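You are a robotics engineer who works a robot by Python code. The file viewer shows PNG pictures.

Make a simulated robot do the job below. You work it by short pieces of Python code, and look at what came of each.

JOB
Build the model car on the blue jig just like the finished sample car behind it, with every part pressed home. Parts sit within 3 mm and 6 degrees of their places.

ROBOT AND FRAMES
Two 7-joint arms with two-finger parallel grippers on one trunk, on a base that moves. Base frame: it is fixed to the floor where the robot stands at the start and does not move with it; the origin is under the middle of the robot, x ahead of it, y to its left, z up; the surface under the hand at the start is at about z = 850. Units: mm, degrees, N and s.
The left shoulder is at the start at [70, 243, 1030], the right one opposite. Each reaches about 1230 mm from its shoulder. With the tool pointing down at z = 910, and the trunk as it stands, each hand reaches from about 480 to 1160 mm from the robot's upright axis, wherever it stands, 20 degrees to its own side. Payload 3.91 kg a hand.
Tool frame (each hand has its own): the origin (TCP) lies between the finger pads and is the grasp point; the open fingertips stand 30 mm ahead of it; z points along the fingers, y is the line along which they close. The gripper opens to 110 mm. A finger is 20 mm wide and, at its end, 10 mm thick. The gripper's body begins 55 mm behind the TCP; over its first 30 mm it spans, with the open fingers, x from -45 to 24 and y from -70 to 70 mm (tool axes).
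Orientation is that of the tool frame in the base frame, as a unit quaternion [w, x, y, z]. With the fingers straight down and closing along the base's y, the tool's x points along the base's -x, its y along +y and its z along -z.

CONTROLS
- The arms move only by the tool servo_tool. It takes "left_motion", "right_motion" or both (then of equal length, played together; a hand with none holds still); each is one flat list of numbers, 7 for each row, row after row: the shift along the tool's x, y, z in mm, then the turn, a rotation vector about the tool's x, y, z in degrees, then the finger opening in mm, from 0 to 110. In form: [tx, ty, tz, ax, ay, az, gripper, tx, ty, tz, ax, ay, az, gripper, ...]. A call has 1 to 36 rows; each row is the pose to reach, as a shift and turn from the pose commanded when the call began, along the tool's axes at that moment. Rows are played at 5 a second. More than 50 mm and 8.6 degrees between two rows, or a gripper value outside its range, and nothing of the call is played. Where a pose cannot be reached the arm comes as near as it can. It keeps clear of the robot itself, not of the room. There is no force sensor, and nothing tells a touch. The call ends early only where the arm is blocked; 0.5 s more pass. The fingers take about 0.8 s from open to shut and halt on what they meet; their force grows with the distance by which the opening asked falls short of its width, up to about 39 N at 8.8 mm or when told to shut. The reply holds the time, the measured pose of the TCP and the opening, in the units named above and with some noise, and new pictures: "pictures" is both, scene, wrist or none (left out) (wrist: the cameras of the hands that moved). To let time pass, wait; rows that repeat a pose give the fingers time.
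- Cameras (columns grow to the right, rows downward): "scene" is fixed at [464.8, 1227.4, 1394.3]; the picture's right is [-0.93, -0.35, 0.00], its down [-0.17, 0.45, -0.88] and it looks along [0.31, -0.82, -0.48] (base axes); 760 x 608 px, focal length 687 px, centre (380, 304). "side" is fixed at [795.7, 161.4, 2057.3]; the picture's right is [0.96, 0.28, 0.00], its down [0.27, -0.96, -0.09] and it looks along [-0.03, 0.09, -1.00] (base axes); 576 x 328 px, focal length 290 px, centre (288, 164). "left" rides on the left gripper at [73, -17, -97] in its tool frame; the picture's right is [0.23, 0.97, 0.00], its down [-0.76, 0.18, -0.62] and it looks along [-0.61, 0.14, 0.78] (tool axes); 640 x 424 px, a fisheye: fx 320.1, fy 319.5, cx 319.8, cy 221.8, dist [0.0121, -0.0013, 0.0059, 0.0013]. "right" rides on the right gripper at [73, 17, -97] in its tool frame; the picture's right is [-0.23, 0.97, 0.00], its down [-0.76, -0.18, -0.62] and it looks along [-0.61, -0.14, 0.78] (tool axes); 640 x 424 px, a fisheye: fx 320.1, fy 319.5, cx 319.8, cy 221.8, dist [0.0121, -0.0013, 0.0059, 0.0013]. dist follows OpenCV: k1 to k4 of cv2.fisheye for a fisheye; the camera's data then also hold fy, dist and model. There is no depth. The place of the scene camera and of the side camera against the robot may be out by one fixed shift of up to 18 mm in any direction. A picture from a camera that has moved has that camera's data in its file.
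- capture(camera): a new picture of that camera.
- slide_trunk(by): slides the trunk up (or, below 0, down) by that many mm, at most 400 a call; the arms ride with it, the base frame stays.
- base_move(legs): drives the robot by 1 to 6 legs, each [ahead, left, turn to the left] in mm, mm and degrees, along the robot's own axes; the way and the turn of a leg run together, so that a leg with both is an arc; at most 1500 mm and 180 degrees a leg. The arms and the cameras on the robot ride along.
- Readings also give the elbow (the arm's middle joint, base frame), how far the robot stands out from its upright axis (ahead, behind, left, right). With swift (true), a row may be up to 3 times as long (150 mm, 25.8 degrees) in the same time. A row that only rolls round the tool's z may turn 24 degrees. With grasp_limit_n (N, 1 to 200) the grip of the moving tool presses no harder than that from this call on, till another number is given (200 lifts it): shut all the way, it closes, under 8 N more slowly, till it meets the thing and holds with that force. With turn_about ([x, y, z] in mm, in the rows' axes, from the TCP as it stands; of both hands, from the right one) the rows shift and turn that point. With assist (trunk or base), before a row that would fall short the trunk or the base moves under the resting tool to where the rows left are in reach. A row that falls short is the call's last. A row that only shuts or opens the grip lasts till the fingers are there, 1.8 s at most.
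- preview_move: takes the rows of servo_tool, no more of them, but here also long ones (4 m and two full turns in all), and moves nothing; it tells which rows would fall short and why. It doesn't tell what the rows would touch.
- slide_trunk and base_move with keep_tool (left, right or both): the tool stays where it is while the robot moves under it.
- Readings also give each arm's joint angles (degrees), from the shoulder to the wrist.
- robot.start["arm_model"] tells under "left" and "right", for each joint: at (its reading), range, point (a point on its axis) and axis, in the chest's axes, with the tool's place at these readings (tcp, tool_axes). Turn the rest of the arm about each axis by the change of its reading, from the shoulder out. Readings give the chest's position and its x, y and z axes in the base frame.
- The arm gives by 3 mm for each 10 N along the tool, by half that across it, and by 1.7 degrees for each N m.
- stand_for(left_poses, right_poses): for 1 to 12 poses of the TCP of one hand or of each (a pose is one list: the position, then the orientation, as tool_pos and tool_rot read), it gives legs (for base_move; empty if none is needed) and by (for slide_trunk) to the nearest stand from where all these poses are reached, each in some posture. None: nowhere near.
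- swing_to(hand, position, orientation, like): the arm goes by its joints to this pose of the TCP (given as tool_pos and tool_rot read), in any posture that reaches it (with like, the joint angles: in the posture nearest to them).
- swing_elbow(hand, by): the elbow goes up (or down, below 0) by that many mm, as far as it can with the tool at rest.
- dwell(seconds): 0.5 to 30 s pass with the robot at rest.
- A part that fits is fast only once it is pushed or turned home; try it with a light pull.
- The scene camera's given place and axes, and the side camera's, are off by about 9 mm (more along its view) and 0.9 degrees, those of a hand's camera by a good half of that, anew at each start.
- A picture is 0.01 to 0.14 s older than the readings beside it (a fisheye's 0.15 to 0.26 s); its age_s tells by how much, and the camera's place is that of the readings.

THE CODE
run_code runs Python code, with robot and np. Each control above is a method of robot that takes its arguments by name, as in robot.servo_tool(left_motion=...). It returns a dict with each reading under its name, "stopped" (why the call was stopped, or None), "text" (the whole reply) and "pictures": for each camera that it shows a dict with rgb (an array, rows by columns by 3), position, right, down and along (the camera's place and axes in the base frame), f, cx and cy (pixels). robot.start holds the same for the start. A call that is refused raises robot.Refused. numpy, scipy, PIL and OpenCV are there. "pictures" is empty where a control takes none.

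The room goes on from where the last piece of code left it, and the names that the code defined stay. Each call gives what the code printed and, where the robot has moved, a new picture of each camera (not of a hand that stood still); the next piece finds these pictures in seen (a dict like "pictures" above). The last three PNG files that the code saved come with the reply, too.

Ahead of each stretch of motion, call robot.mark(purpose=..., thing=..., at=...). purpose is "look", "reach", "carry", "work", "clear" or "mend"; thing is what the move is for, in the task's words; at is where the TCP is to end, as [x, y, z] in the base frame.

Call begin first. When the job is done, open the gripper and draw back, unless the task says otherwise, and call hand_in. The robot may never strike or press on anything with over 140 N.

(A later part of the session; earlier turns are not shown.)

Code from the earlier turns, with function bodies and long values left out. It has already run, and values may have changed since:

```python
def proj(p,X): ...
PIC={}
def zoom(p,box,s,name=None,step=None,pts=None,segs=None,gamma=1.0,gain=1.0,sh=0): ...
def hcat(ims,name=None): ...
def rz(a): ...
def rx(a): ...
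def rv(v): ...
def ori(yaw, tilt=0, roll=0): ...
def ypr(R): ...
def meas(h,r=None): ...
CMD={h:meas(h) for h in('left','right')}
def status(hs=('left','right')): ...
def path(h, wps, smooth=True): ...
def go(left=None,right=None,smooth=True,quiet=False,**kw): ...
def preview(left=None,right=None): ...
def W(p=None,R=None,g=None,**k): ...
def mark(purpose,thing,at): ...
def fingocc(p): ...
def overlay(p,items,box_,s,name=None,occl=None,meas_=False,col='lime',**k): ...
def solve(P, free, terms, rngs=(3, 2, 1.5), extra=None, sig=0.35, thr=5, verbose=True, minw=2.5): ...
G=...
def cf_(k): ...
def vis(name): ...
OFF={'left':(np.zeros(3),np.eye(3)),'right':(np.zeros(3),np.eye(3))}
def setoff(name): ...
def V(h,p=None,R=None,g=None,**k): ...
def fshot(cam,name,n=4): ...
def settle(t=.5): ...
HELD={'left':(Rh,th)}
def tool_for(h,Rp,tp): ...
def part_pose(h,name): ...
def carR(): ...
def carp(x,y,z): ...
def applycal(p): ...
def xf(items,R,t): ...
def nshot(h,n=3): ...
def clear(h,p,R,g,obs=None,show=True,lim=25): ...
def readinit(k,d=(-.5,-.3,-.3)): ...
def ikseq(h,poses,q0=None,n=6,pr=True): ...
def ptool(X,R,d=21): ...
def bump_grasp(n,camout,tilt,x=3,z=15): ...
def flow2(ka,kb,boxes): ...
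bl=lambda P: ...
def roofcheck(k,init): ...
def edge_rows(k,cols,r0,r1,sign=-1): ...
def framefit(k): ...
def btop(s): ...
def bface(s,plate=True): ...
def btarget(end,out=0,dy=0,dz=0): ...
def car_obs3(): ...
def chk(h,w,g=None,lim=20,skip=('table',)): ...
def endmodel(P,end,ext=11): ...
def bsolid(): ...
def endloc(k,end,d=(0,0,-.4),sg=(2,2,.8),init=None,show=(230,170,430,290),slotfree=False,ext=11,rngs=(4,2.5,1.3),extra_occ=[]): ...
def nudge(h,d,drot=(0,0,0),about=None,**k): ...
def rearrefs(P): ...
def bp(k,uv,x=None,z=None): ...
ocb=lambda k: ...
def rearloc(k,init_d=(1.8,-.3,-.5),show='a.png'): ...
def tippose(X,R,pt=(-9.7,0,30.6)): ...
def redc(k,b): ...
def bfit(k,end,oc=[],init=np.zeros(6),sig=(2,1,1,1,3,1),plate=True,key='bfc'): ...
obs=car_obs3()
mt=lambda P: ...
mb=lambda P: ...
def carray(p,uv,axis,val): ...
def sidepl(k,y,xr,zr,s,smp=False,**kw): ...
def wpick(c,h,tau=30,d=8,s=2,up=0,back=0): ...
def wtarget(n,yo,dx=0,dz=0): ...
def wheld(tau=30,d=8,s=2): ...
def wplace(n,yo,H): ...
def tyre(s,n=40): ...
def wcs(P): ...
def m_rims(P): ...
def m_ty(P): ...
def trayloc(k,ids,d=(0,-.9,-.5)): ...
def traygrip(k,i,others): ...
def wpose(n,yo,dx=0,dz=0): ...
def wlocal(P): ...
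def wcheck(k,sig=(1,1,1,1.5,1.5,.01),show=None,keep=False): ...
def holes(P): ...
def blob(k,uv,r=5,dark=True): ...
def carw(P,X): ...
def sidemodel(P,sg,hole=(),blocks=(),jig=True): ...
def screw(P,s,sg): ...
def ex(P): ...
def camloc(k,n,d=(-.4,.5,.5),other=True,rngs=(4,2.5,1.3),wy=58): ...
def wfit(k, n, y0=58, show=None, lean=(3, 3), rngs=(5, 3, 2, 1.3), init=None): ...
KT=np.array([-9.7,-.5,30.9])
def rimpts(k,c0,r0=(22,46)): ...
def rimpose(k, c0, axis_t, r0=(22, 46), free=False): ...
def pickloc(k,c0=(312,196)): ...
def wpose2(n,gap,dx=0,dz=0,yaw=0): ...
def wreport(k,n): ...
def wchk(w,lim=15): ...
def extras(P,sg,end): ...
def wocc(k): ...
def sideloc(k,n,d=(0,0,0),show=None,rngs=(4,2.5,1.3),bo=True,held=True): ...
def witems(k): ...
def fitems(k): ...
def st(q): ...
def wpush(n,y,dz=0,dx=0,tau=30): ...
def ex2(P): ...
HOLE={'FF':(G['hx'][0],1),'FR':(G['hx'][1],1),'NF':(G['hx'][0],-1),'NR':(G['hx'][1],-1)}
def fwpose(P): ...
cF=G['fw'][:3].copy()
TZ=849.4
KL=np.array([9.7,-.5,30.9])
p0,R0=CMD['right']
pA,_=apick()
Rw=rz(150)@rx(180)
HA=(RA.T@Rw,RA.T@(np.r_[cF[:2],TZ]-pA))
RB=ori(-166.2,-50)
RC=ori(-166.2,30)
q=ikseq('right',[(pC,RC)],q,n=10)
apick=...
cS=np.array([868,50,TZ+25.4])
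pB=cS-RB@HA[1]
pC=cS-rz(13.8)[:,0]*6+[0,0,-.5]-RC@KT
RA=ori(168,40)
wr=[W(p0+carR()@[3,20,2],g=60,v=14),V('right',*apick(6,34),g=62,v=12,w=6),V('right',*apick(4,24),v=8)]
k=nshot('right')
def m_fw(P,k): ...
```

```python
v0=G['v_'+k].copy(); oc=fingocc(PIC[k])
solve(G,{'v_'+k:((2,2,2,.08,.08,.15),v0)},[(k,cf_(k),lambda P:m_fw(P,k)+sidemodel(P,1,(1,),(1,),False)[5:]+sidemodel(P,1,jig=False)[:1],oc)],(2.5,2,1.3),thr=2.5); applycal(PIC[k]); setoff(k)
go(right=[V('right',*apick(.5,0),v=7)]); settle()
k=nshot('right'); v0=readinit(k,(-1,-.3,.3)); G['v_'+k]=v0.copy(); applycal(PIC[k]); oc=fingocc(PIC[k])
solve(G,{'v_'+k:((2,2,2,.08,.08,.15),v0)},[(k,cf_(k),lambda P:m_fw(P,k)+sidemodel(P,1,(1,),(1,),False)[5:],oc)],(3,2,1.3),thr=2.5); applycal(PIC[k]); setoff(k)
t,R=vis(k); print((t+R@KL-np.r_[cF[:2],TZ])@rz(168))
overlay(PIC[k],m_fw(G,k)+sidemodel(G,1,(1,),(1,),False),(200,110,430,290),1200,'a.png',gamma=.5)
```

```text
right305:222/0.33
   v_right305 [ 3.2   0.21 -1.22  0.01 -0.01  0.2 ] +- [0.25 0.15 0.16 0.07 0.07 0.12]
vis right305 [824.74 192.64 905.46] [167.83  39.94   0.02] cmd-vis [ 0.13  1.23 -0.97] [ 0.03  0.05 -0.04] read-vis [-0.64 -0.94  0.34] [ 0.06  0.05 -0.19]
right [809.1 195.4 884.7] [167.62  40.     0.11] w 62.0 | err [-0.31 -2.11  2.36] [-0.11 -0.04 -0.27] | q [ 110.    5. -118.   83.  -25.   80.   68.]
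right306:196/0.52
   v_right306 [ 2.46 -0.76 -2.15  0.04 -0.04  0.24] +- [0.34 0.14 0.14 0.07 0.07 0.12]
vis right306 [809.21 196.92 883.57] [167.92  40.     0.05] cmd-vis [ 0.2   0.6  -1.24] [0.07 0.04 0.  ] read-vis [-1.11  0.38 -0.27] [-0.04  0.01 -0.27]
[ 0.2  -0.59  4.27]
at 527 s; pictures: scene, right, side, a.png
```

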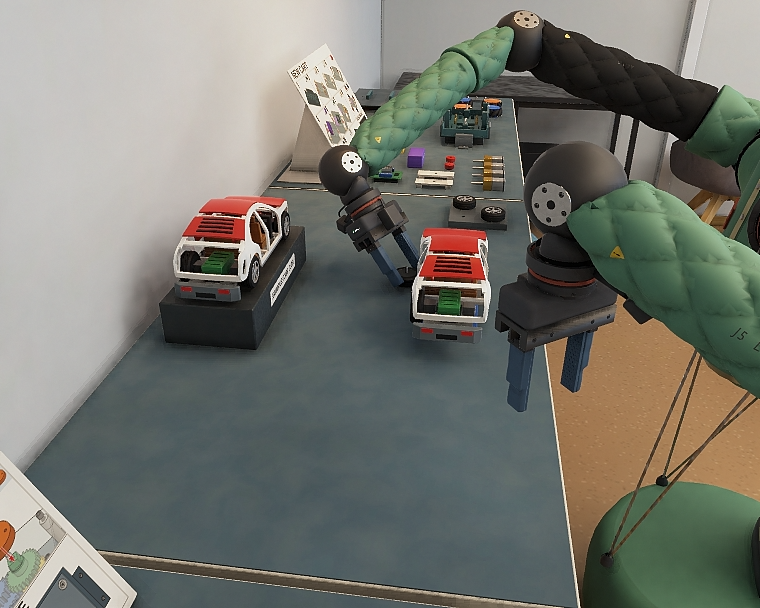

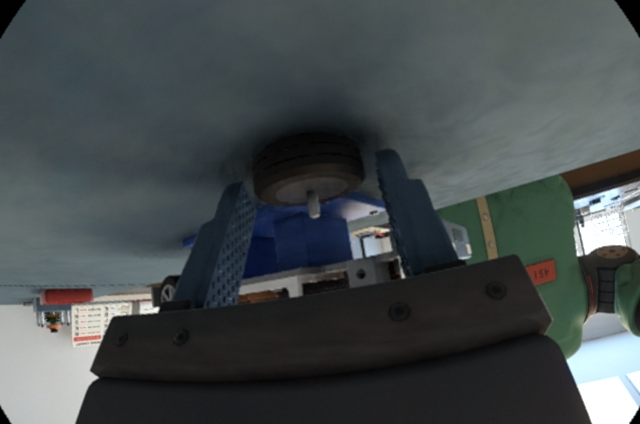

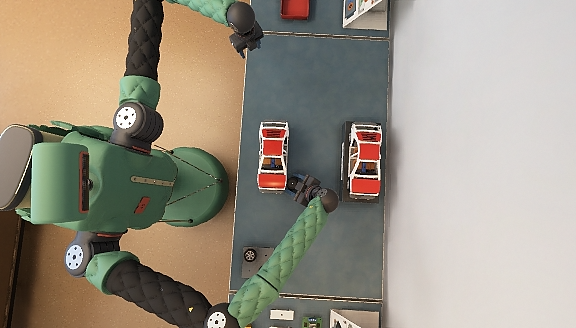

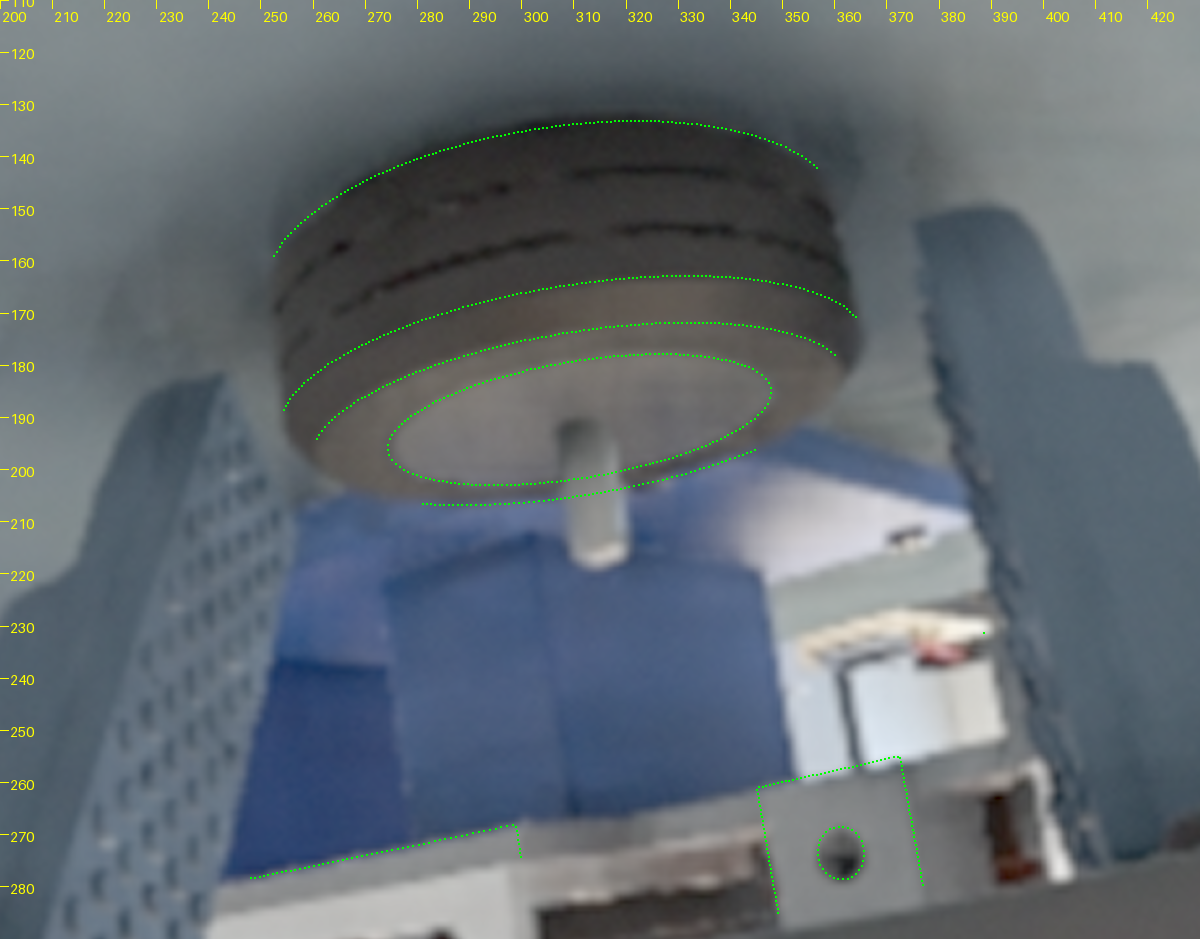

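```python
go(right=[W(g=0,n=1)],smooth=False,grasp_limit_n=30); settle()
k=nshot('right'); kA=k; v0=readinit(k,(-1,.3,-.3)); G['v_'+k]=v0.copy(); applycal(PIC[k]); oc=fingocc(PIC[k]); fw0=G['fw'].copy()
solve(G,{'v_'+k:((2,2,1,.08,.08,.15),v0),'fw':((1,1,.1,.1,.1),fw0)},[(k,cf_(k),lambda P:m_fw(P,k)+sidemodel(P,1,(1,),(1,),False)[5:],oc)],(3,2,1.3),thr=2.5); applycal(PIC[k]); setoff(k)
t,R=vis(k); Rw=rz(168)@rx(180); HELD['right']=(R.T@Rw,R.T@(np.r_[G['fw'][:2],TZ]-t)); print(HELD['right'])
def pinlen(k,uv):
    Rp,tp=part_pose('right',k); 
    for L in(28.5,29.5,30.5): print(L,proj(PIC[k],tp-L*Rp[:,2]).round(1))
pinlen(k,None); zoom(PIC[k],(290,180,335,230),18,'a.png',gamma=.6)
Rp=np.c_[[0,0,1.],np.cross(rz(13.8)[:,0],[0,0,1.]),rz(13.8)[:,0]]
for sgn in(1,-1):
    Rq=Rp@np.diag([sgn,sgn,1]); print(ypr(tool_for('right',Rq,cS)[1]))
```

```text
right [808.5 197.  883.4] [167.78  39.85   0.04] w 49.3 | err [-0.91 -0.51  1.06] [-0.09 -0.19 -0.16] | q [ 110.    5. -118.   82.  -25.   80.   68.]
right307:188/0.39
   v_right307 [ 3.78 -0.38 -2.42  0.01 -0.03  0.15] +- [0.88 0.28 0.13 0.08 0.07 0.15]
   fw [797.86 198.9  866.78   0.    -0.11] +- [0.79 0.27 0.09 0.09 0.09]
vis right307 [810.47 196.26 883.55] [167.98  39.79   0.13] cmd-vis [-1.06  1.26 -1.21] [ 0.17  0.23 -0.11] read-vis [-1.97  0.74 -0.25] [-0.02  0.06 -0.23]
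(array([[-0.77, -0.  ,  0.64],
       [-0.  , -1.  , -0.  ],
       [ 0.64, -0.  ,  0.77]]), array([11.96, -0.04, 34.49]))
28.5 [[315.2 215.8]]
29.5 [[315.5 218. ]]
30.5 [[315.9 220.2]]
[-166.18   50.21 -179.89]
[-166.22  -50.21    0.11]
at 529 s; pictures: scene, right, side, a.png
```

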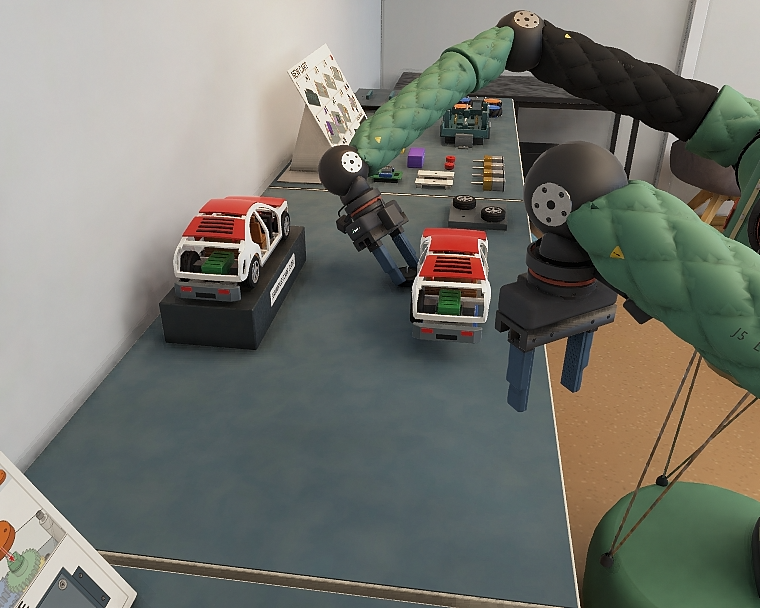

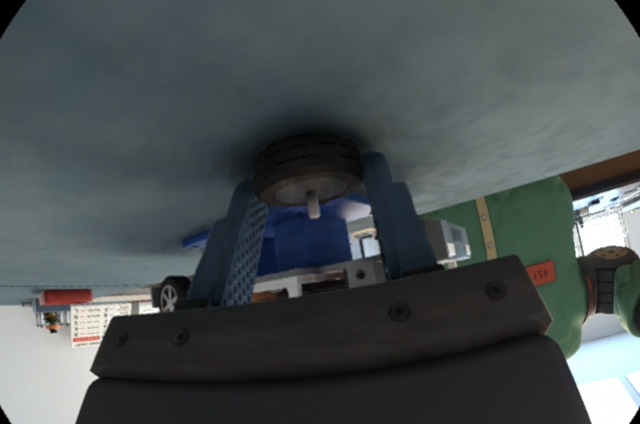

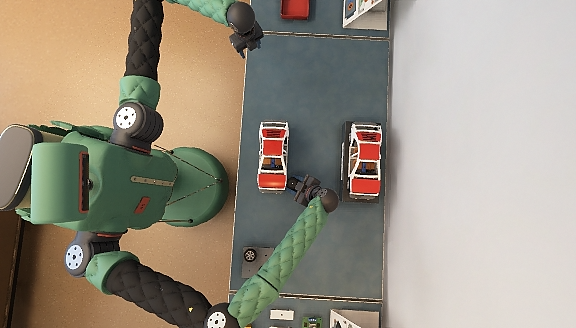

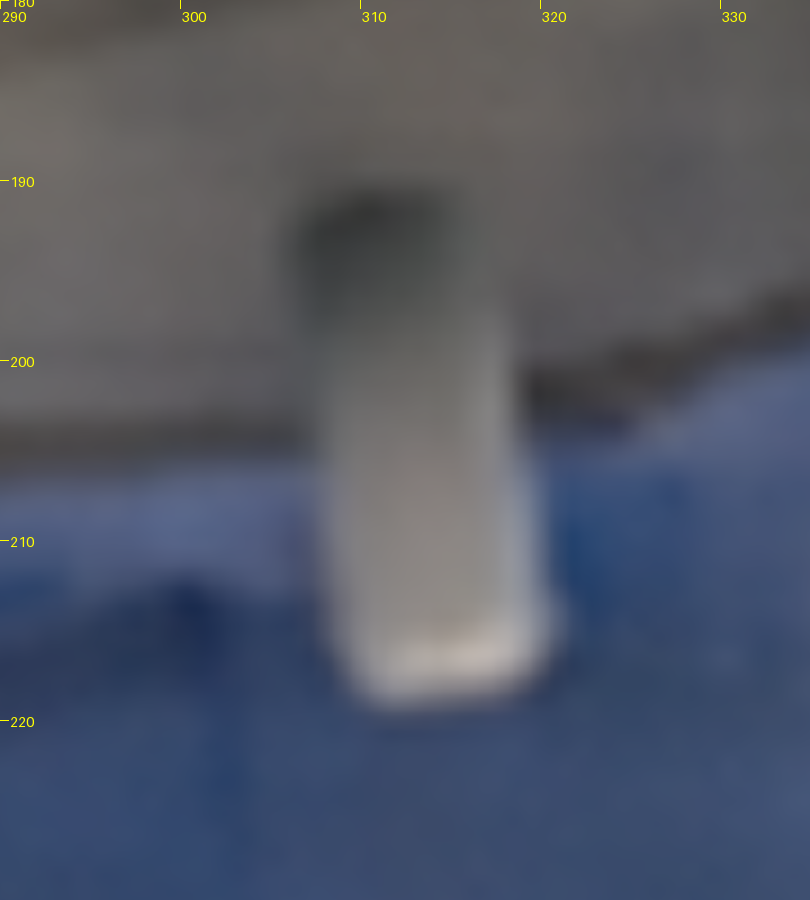

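```python
AX=29.4; WP=np.vstack([tyre(G['ty'],16),[[0,0,-24],[0,0,-AX]]])
HELD['right']=(HELD['right'][0],np.array([11.96,-.45,34.4]))
Rq=Rp@np.diag([-1,-1,1]); cS=np.array([868,50,TZ+25.35])
OFF['right']=(np.array([.5,1,-1.5]),rz(-.2))
pB,RB=tool_for('right',Rq,cS); p0,R0=CMD['right']
wr=[W(p0-R0[:,2]*16+[0,0,4],v=9),W(p0-R0[:,2]*40+[0,-5,14],v=22),W((850,110,945),ori(178,5)),V('right',pB+[0,0,32],RB),V('right',pB+[0,0,4],RB,v=12)]
print(len(path('right',wr))); chk('right',wr,50,lim=22); wchk(wr,22); preview(right=wr)
```

```text
19
right [812. 197. 886.] [(13.8, 'fing', 'c_low')]
right [816. 196. 894.] [(13.0, 'fing', 'c_low')]
right [823. 193. 906.] [(10.6, 'fing', 'c_low')]
right [833. 187. 923.] [(18.3, 'fing', 'c_low')]
[812. 197. 886.] tip(car) [ 96.  83. -17.] [(5.0, 'table'), (14.9, 'jig')]
[816. 196. 894.] tip(car) [ 98.  88. -10.] [(12.6, 'table'), (19.5, 'c_low'), (21.7, 'jig')]
[823. 193. 906.] tip(car) [102.  93.   2.] [(15.0, 'c_low')]
[833. 187. 923.] tip(car) [111. 101.  19.] [(19.3, 'c_low')]
[835.  43. 896.] tip(car) [257.  86. -16.] [(10.2, 'table')]
[835.  43. 890.] tip(car) [257.  86. -22.] [(4.2, 'table')]
right every row is in reach
at 529 s; pictures: scene, side
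```

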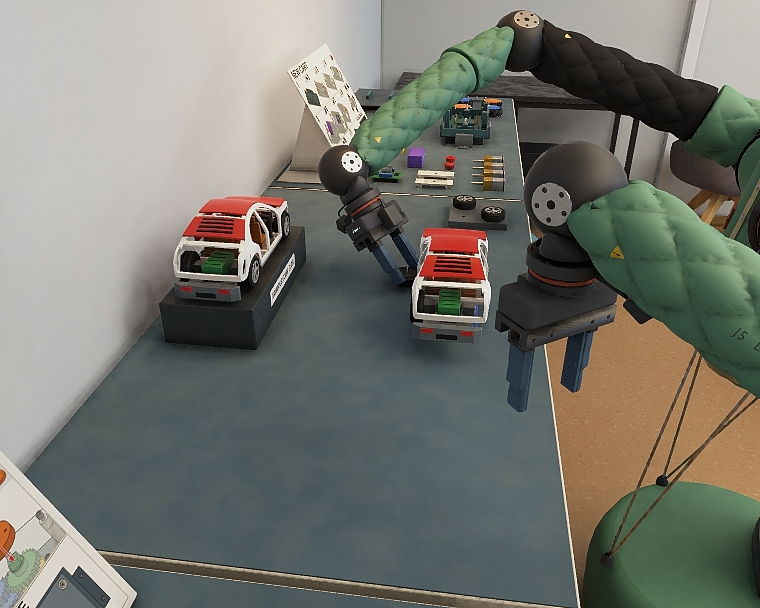

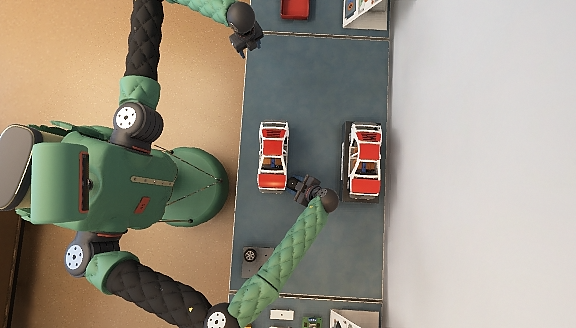

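```python
mark('mend','wheel',pB)
go(right=wr); settle(); status(['right'])
k=nshot('right'); print(k); kB=k
t,R=meas('right'); print('bottom z by reading',(t+R@HELD['right'][1])[2]-25.35,'axis',R@HELD['right'][0][:,2])
fshot('scene','scene87',8)
hcat([zoom(PIC[k],(235,115,385,235),5.5,gamma=.6),zoom(PIC['scene87'],(385,195,455,251),11.8,gamma=.6)],'a.png')
```

```text
right [833.   40.4 890.3] [-166.13  -50.52    0.32] w 49.2 | err [-2.49 -2.11  0.22] [-0.06 -0.34  0.12] | q [ 124.   21. -128.  125. -136.   58.  112.]
right [832.6  40.8 891.4] [-166.21  -50.54    0.16] w 49.2 | err [-2.89 -1.71  1.32] [ 0.04 -0.33  0.17] | q [ 124.   21. -128.  125. -136.   57.  112.]
right308
bottom z by reading 853.4190532856696 axis [0.97 0.24 0.01]
at 534 s; pictures: scene, right, side, a.png
```

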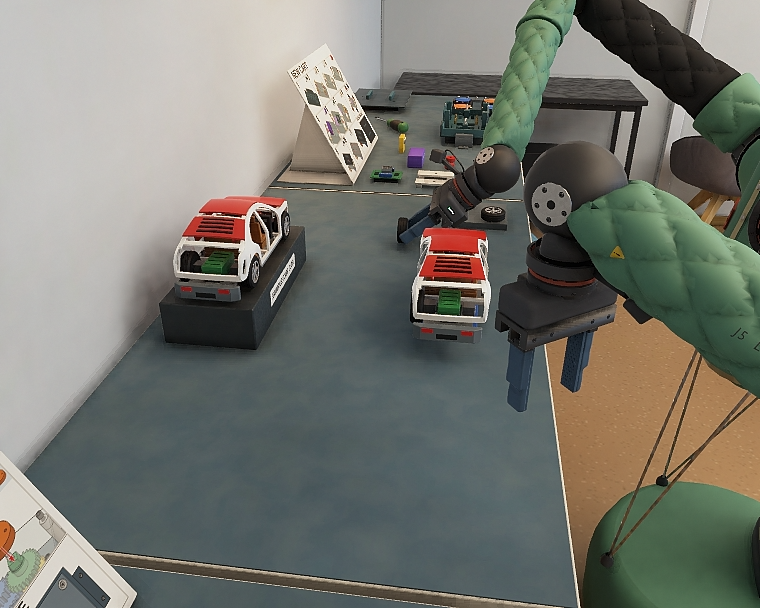

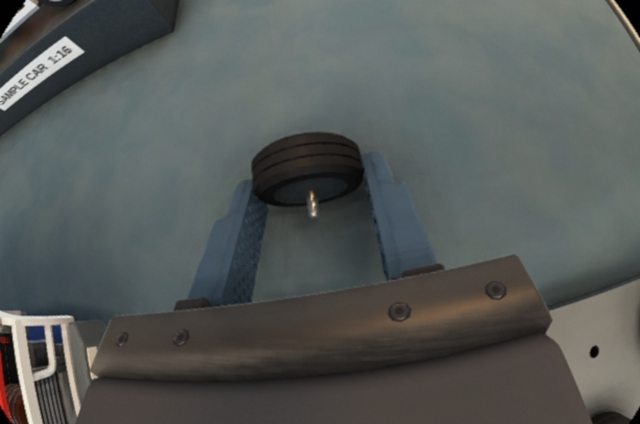

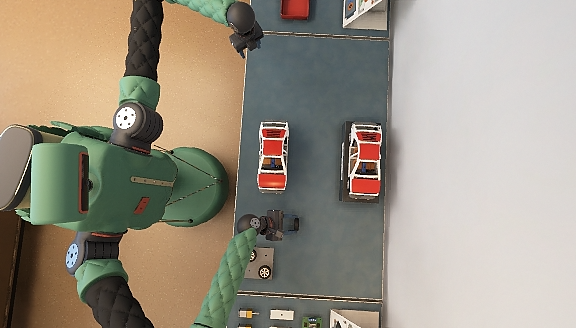

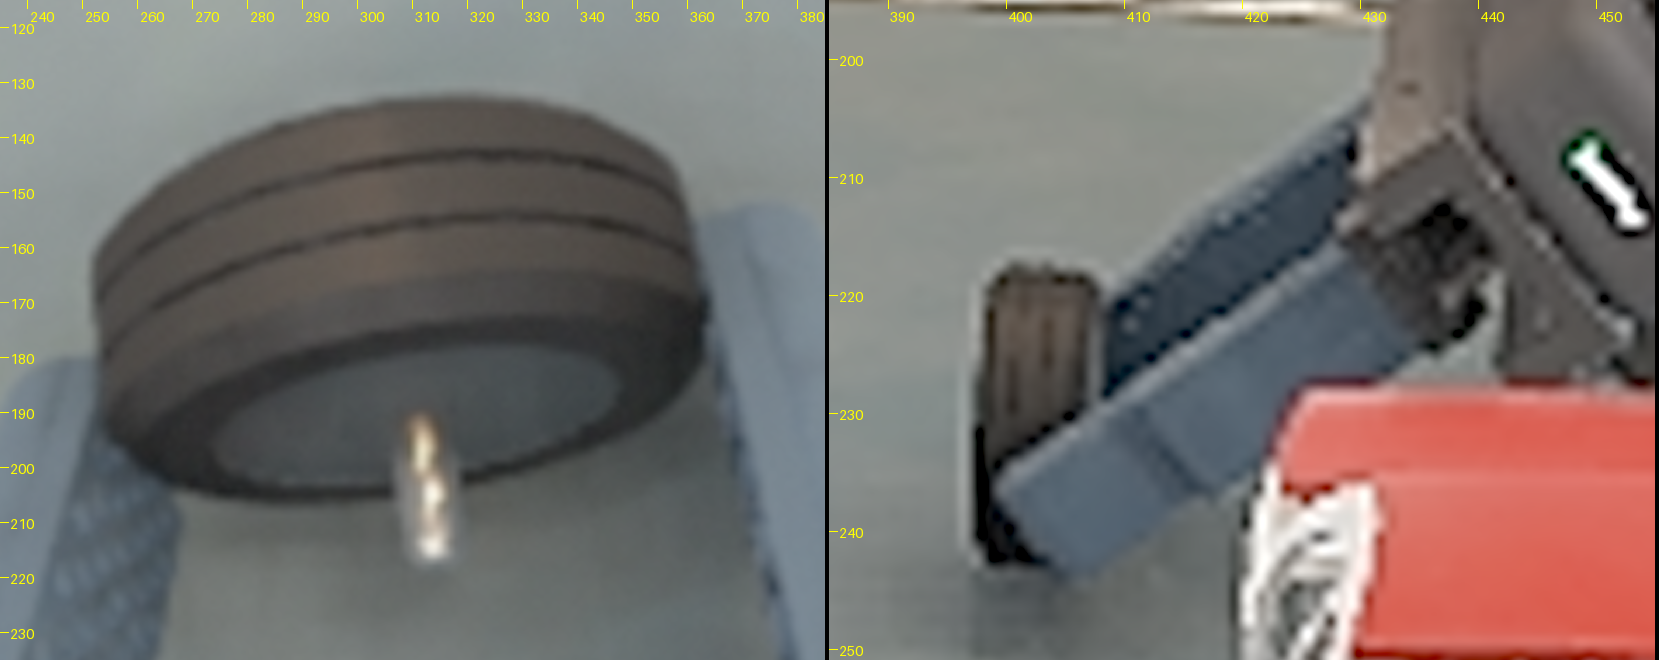

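```python
p0,R0=CMD['right']
go(right=[W(p0+[0,0,-5.3],v=1.8)],smooth=False); settle(); status(['right'])
t,R=meas('right'); print('bottom z by reading',(t+R@HELD['right'][1])[2]-25.35,'axis',R@HELD['right'][0][:,2])
fshot('scene','scene88',8); flow2('scene87','scene88',[(394,214,410,232),(405,222,425,240)])
```

```text
right [833.9  40.2 887.2] [-166.13  -50.52    0.32] w 49.2 | err [-1.59 -2.31  2.42] [-0.06 -0.34  0.12] | q [ 124.   21. -128.  125. -136.   58.  112.]
right [833.7  40.2 887.2] [-165.98  -50.42    0.38] w 49.2 | err [-1.79 -2.31  2.42] [-0.12 -0.24  0.23] | q [ 124.   21. -128.  125. -137.   58.  112.]
bottom z by reading 849.1458267933155 axis [0.97 0.24 0.  ]
(394, 214) [-0.21  2.36] 0.969
(405, 222) [0.05 1.37] 0.896
at 535 s; pictures: scene, right, side
```

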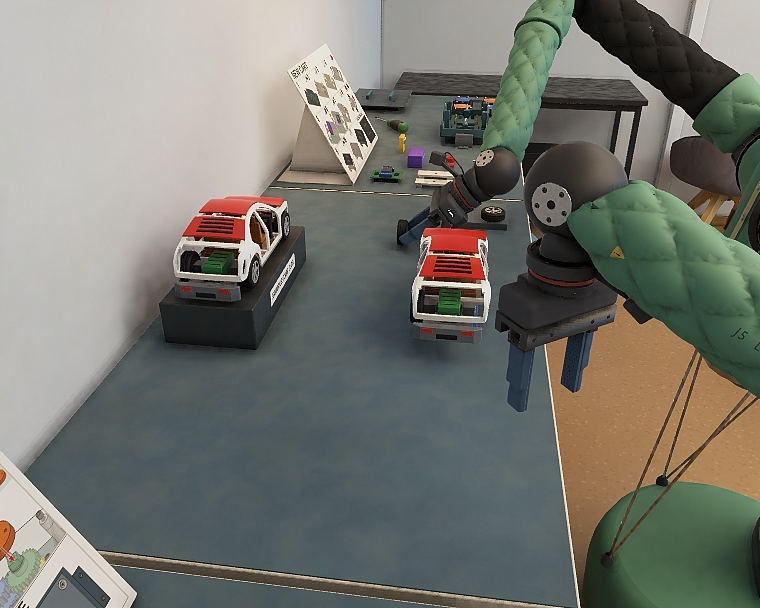

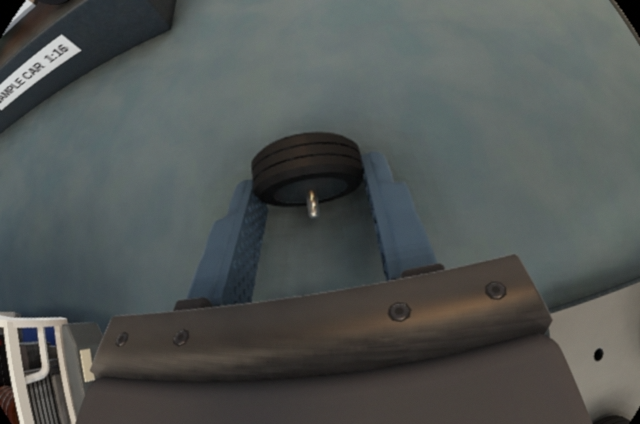

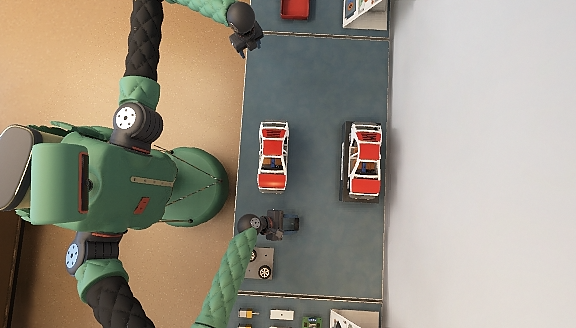

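```python
p0,R0=CMD['right']
go(right=[W(p0+[0,0,-1.6],v=1.6)],smooth=False); settle(); status(['right'])
fshot('scene','scene89',8); flow2('scene88','scene89',[(394,215,408,232),(440,195,462,222)])
```

```text
right [833.7  40.2 887. ] [-166.05  -50.53    0.24] w 49.2 | err [-1.79 -2.31  3.82] [-0.   -0.33  0.27] | q [ 124.   21. -128.  125. -137.   57.  113.]
right [833.7  40.2 886.9] [-166.02  -50.68    0.27] w 49.2 | err [-1.79 -2.31  3.72] [ 0.01 -0.48  0.28] | q [ 124.   21. -128.  125. -137.   58.  113.]
(394, 215) [0.07 0.15] 0.996
(440, 195) [0.14 0.21] 0.946
at 536 s; pictures: scene, side
```

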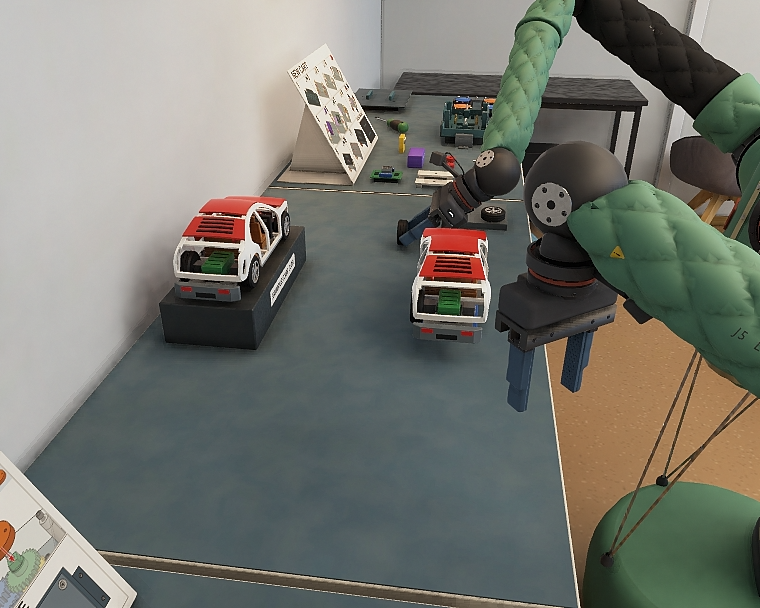

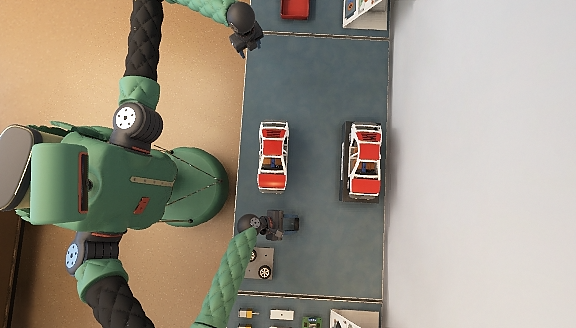

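```python
t,R=meas('right'); cS2=t+R@HELD['right'][1]; print(cS2)
p0,R0=CMD['right']
go(right=[W(p0+[0,0,.8],g=0,n=3)],smooth=False,grasp_limit_n=2,quiet=True)
go(right=[W(g=60,n=1),W(g=60,n=3)],smooth=False); settle()
k=nshot('right'); fshot('scene','scene90',8); flow2('scene89','scene90',[(394,215,408,232)])
hcat([zoom(PIC[k],(235,115,385,235),5.5,gamma=.6),zoom(PIC['scene90'],(385,195,455,251),11.8,gamma=.6)],'a.png')
```

```text
[866.81  48.74 874.36]
right [833.2  39.6 885.1] [-166.44  -50.03   -0.01] w 59.8 | err [-2.29 -2.91  1.12] [0.03 0.19 0.07] | q [ 124.   21. -128.  125. -136.   58.  112.]
(394, 215) [-0.31 -0.55] 0.963
at 538 s; pictures: scene, right, side, a.png
```

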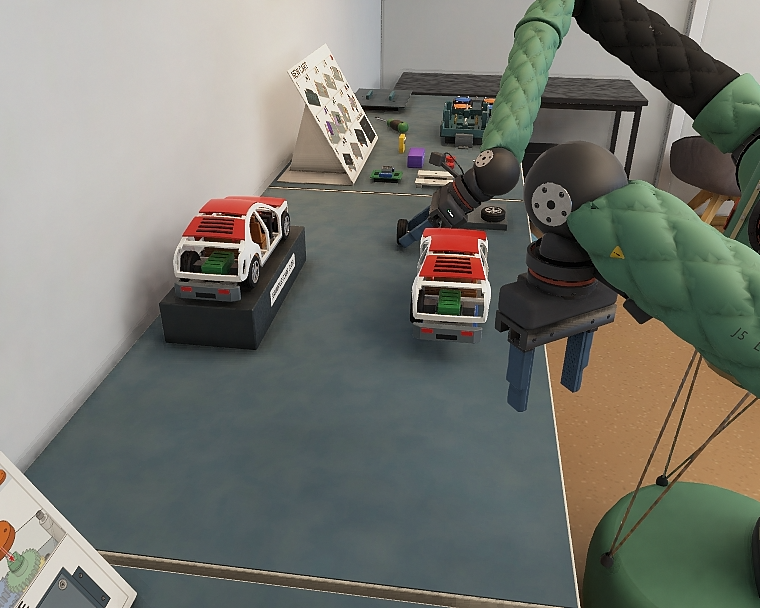

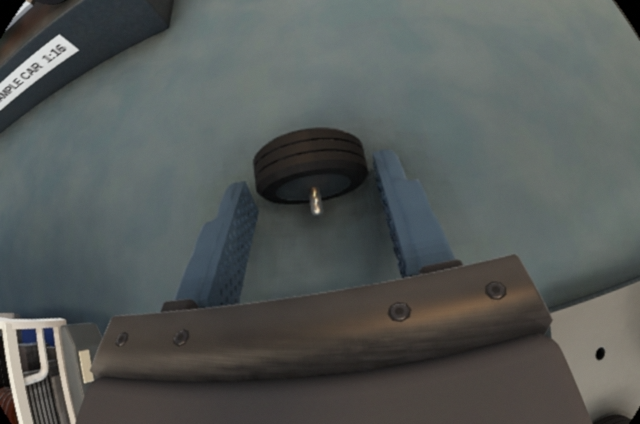

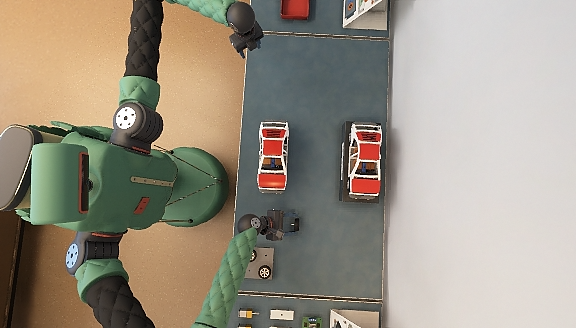

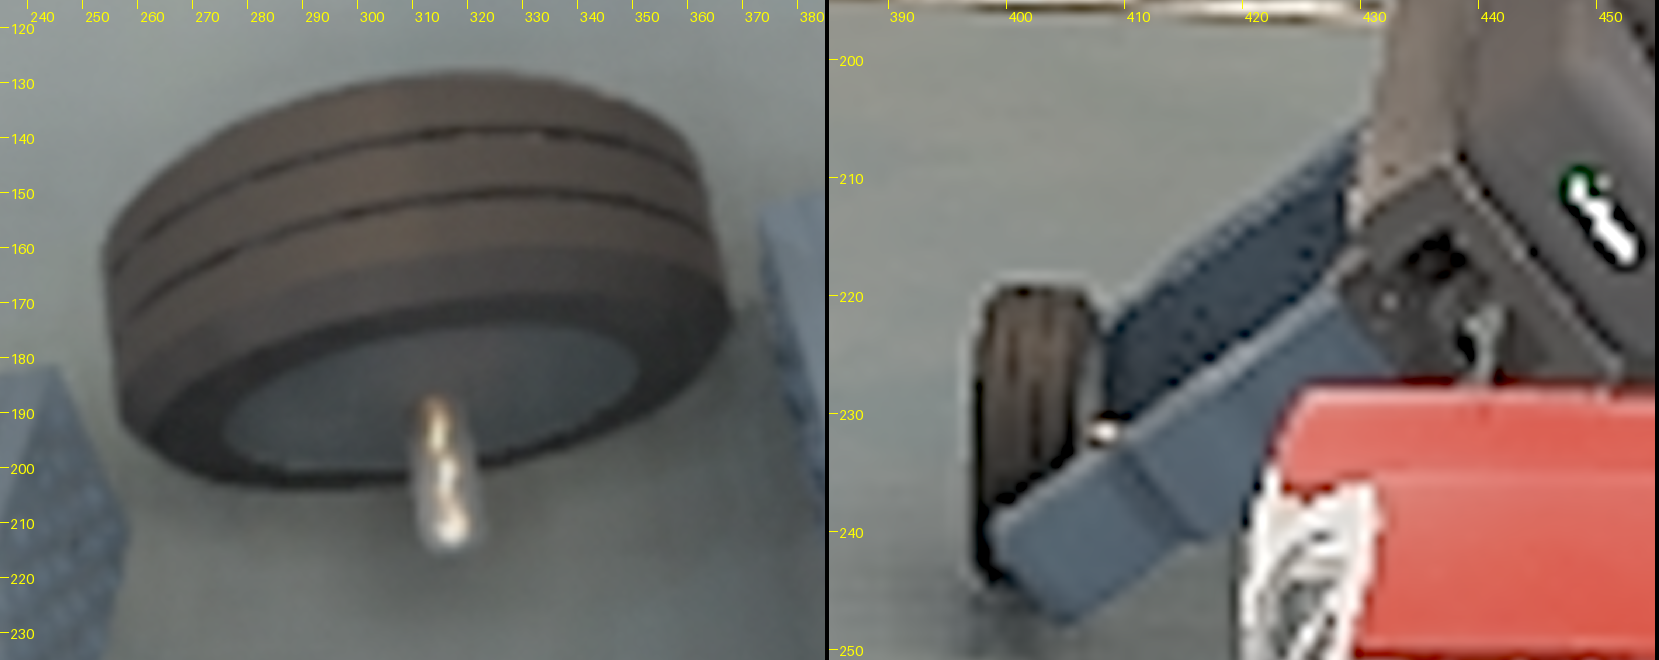

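```python
n_=rz(13.8)[:,0]; cW=cS2+[.4,-1.5,0]
OFF['right']=(np.array([1.5,1.2,-1.3]),rz(-.2))
def cpose(tilt,d,s=.8): R=ori(-166.2,tilt); return cW-n_*d+[0,0,-s]-R@KT,R
print(cpose(-50,17,15)[0],CMD['right'][0])
wr=[V('right',*cpose(-30,15,8),g=70),V('right',*cpose(0,10,3)),V('right',*cpose(30,5),g=68,w=6.5)]
chk('right',wr,lim=25); preview(right=wr)
mark('mend','wheel',cpose(30,6)[0])
go(right=wr); settle()
k=nshot('right'); print(k)
def standloc(k,c0=(312,196)):
    R=PIC[k]['tR']; c=rimpose(k,c0,R.T@n_,free=True); nt=R.T@np.cross([0,0,1.],R[:,1]); nt/=np.linalg.norm(nt); nt*=np.sign(nt[0]); c=rimpose(k,c0,nt)
    dn=R.T@[0,0,-1.]; Rw=np.c_[dn,np.cross(nt,dn),nt]; e=Rw.T@(KT-c); print('corner: s %.2f lat %.2f d %.2f'%(e[0],e[1],-e[2])); return Rw,c,e
zoom(PIC[k],(220,120,420,280),6,'a.png',gamma=.6)
Rw,c,e=standloc(k)
```

```text
[833.89  38.54 886.65] [835.49  42.51 883.98]
right every row is in reach
right [885.4  51.4 894.7] [-166.48   29.97   -0.29] w 68.0 | err [-1.74 -1.05  0.53] [ 0.25  0.03 -0.23] | q [ 111.   13. -118.   82.  -44.   93.   43.]
right310
rim rms 0.08 centre [-7.65 -0.21 28.27] lean [ 0.   -0.35]
rim rms 0.09 centre [-7.82 -0.24 28.5 ] lean [-0. -0.]
corner: s 1.14 lat 0.27 d 2.83
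at 542 s; pictures: scene, right, side, a.png
```

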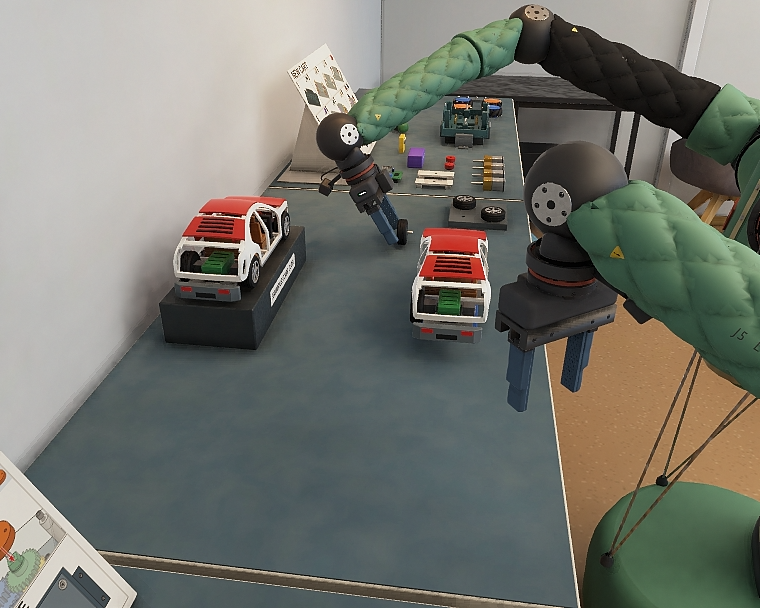

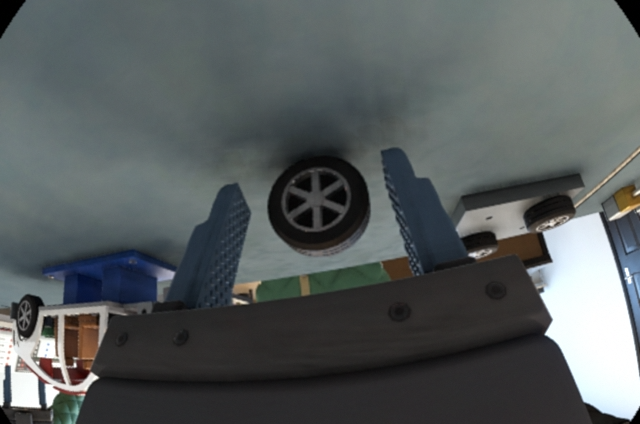

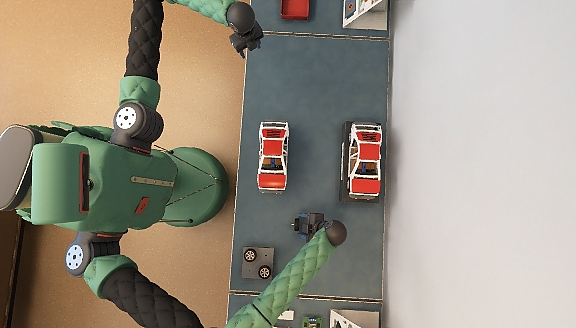

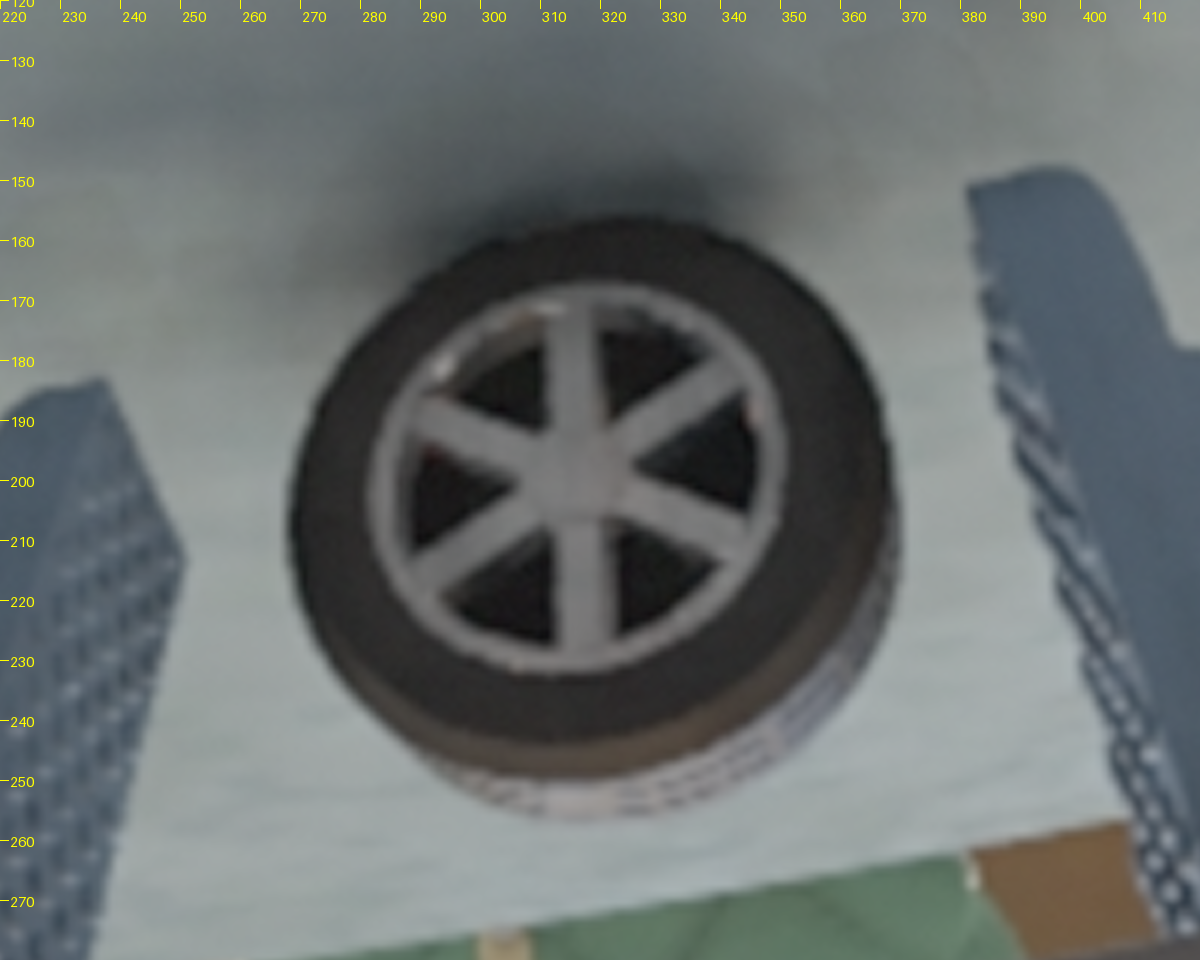

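```python
p0,R0=CMD['right']
go(right=[W(p0-n_*3.7,g=58,v=2)],smooth=False); settle()
k=nshot('right'); Rw,c,e=standloc(k)
```

```text
right [883.2  49.9 896.2] [-166.45   30.12    0.04] w 58.2 | err [-0.34 -1.67  2.03] [-0.06  0.11 -0.03] | q [ 112.   13. -118.   82.  -44.   93.   44.]
rim rms 0.10 centre [-4.78 -0.96 27.38] lean [-0.34 -0.32]
rim rms 0.10 centre [-4.96 -1.   27.64] lean [-0. -0.]
corner: s 0.44 lat -0.50 d 5.74
at 543 s; pictures: scene, right, side
```

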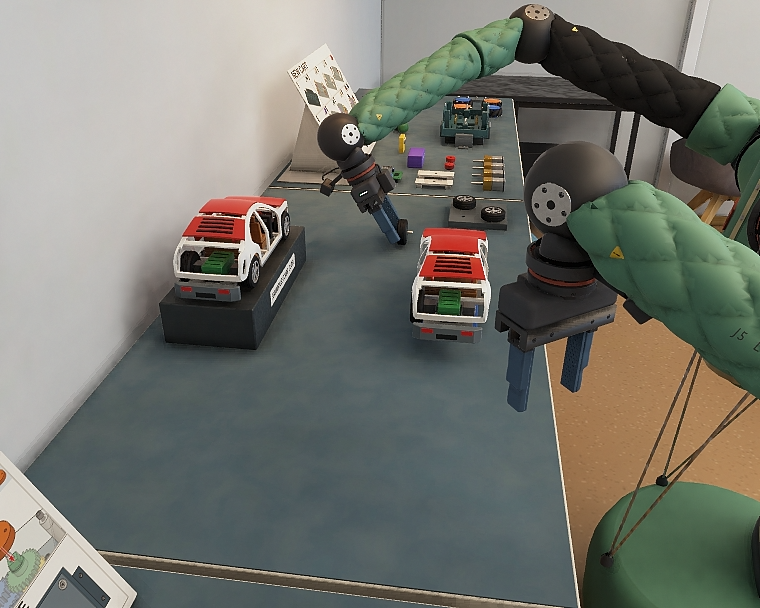

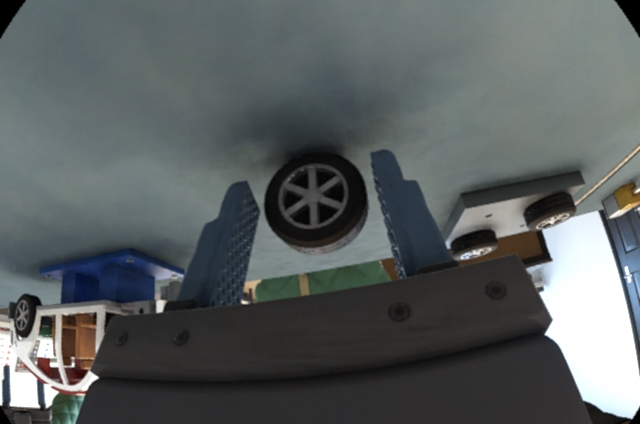

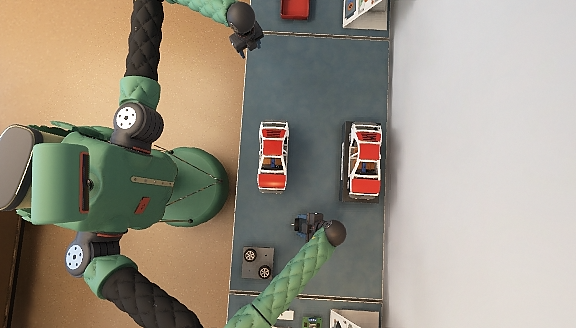

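```python
p0,R0=CMD['right']
go(right=[W(p0-n_*.8+[0,0,-.5],n=1),W(g=0,n=1)],smooth=False,grasp_limit_n=6,quiet=True)
go(right=[W(g=0,n=3)],smooth=False,grasp_limit_n=25); settle()
k=nshot('right'); kg=k; Rw,c,e=standloc(k); HELD['right']=(Rw,c); print(Rw[:,2])
```

```text
right [881.8  50.  894.6] [-166.55   29.79    0.34] w 49.1 | err [-0.97 -1.38  0.93] [-0.24 -0.28  0.02] | q [ 112.   13. -118.   83.  -44.   92.   44.]
rim rms 0.10 centre [-3.76 -0.38 26.99] lean [ 0.8  -0.77]
rim rms 0.09 centre [-4.01 -0.45 27.34] lean [ 0. -0.]
corner: s 0.25 lat 0.04 d 6.70
[ 0.87  0.   -0.5 ]
at 546 s; pictures: scene, right, side
```

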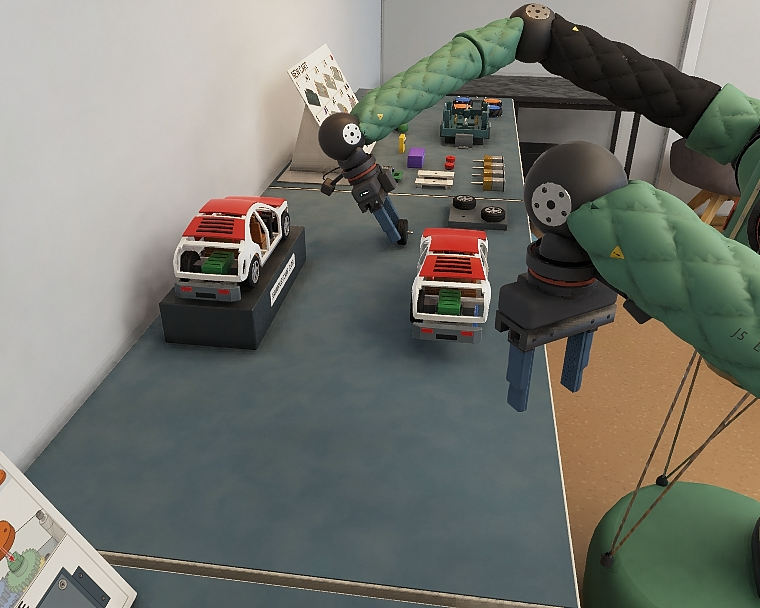

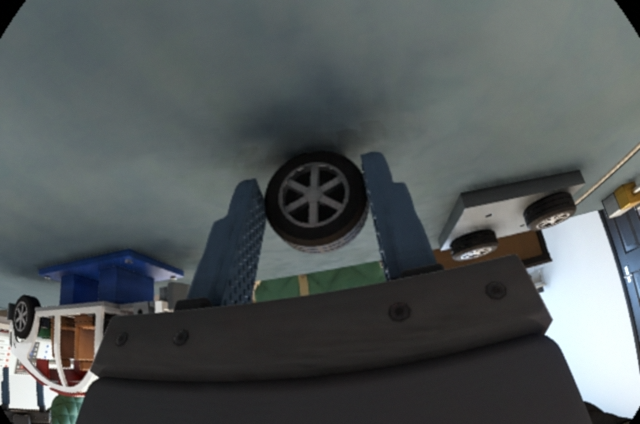

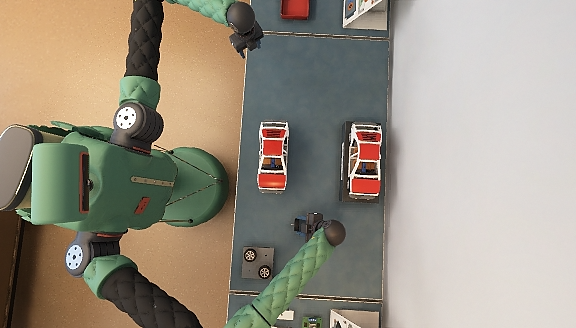

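```python
def wpose2(n,gap,dx=0,dz=0,yaw=0,roll=0):
    x,sg=HOLE[n]; Rp=rz(yaw)@rv(carR()[:,1]*roll)@wtarget(n,0)[0]; return tool_for('right',Rp,carp(x+dx,sg*(37.74+gap),4.9+dz)+AX*Rp[:,2])
p0,R0=CMD['right']; OFF['right']=(np.array([.6,.7,-.7]),rz(-.2)); ro=-25
wr=[W(p0+[0,2,22],v=12),V('right',*wpose2('FF',44,50,20,0,ro*.6),v=36),V('right',*wpose2('FF',28,6,6,0,ro),v=26),V('right',*wpose2('FF',14,0,0,0,ro),v=10),V('right',*wpose2('FF',3.5,0,0,0,ro),v=6)]
print(len(path('right',wr))); chk('right',wr,51,lim=26); wchk(wr,10); preview(right=wr); clear('right',*wpose2('FF',-7.5,0,0,0,ro),51,obs,lim=40)
q=ikseq('right',[wpose2('FF',28,6,6,0,ro),wpose2('FF',-7.5,0,0,0,ro)])
```

```text
12
right [860. 141. 937.] [(24.5, 'cam', 'smp_mid')]
right [851. 172. 943.] [(18.8, 'cam', 'smp_mid')]
right [839. 195. 938.] [(21.4, 'cam', 'smp_mid')]
right [817. 218. 927.] [(23.3, 'fing', 'c_low')]
right [809. 218. 924.] [(15.7, 'fing', 'c_low'), (20.9, 'fing', 'c_deck')]
right [803. 217. 924.] [(9.7, 'fing', 'c_low'), (15.5, 'fing', 'c_deck'), (22.8, 'fing', 'c_l1'), (24.3, 'body', 'c_low')]
right [800. 216. 924.] [(6.8, 'fing', 'c_low'), (13.0, 'fing', 'c_deck'), (20.4, 'fing', 'c_l1'), (21.6, 'body', 'c_low')]
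[883.  52. 900.] tip(car) [259.  82. -22.] [(4.1, 'table')]
[826. 213. 931.] tip(car) [98. 66. 12.] [(9.5, 'c_low')]
[817. 218. 927.] tip(car) [92. 58.  7.] [(1.2, 'c_low')]
[809. 218. 924.] tip(car) [89. 50.  5.] [(-6.4, 'c_low')]
[803. 217. 924.] tip(car) [89. 44.  5.] [(-8.9, 'c_low'), (5.6, 'c_deck'), (9.5, 'c_ch')]
[800. 216. 924.] tip(car) [89. 41.  5.] [(-8.9, 'c_low'), (4.5, 'c_deck'), (7.2, 'c_ch')]
right every row is in reach
right [789. 213. 925.] [179.98  26.75  28.64] [(-4.1, 'fing', 'c_low'), (3.7, 'fing', 'c_deck'), (11.9, 'body', 'c_low'), (11.9, 'fing', 'c_l1'), (12.2, 'body', 'c_deck'), (15.2, 'body', 'c_l1'), (16.4, 'fing', 'c_ch'), (18.2, 'body', 'c_l2'), (22.2, 'body', 'c_roof'), (22.2, 'fing', 'c_l2'), (23.7, 'fing', 'jig2'), (31.7, 'fing', 'table'), (32.7, 'fing', 'jig'), (35.3, 'fing', 'c_roof')]
right [825. 216. 931.] [180.  27.  29.] q [ 112.   -8. -116.   70.  -46.  109.   61.] err 0.0 0.0
right [789. 213. 925.] [180.  27.  29.] q [ 113.   -7. -115.   76.  -45.  106.   65.] err 0.0 0.0
at 546 s; pictures: scene, side
```

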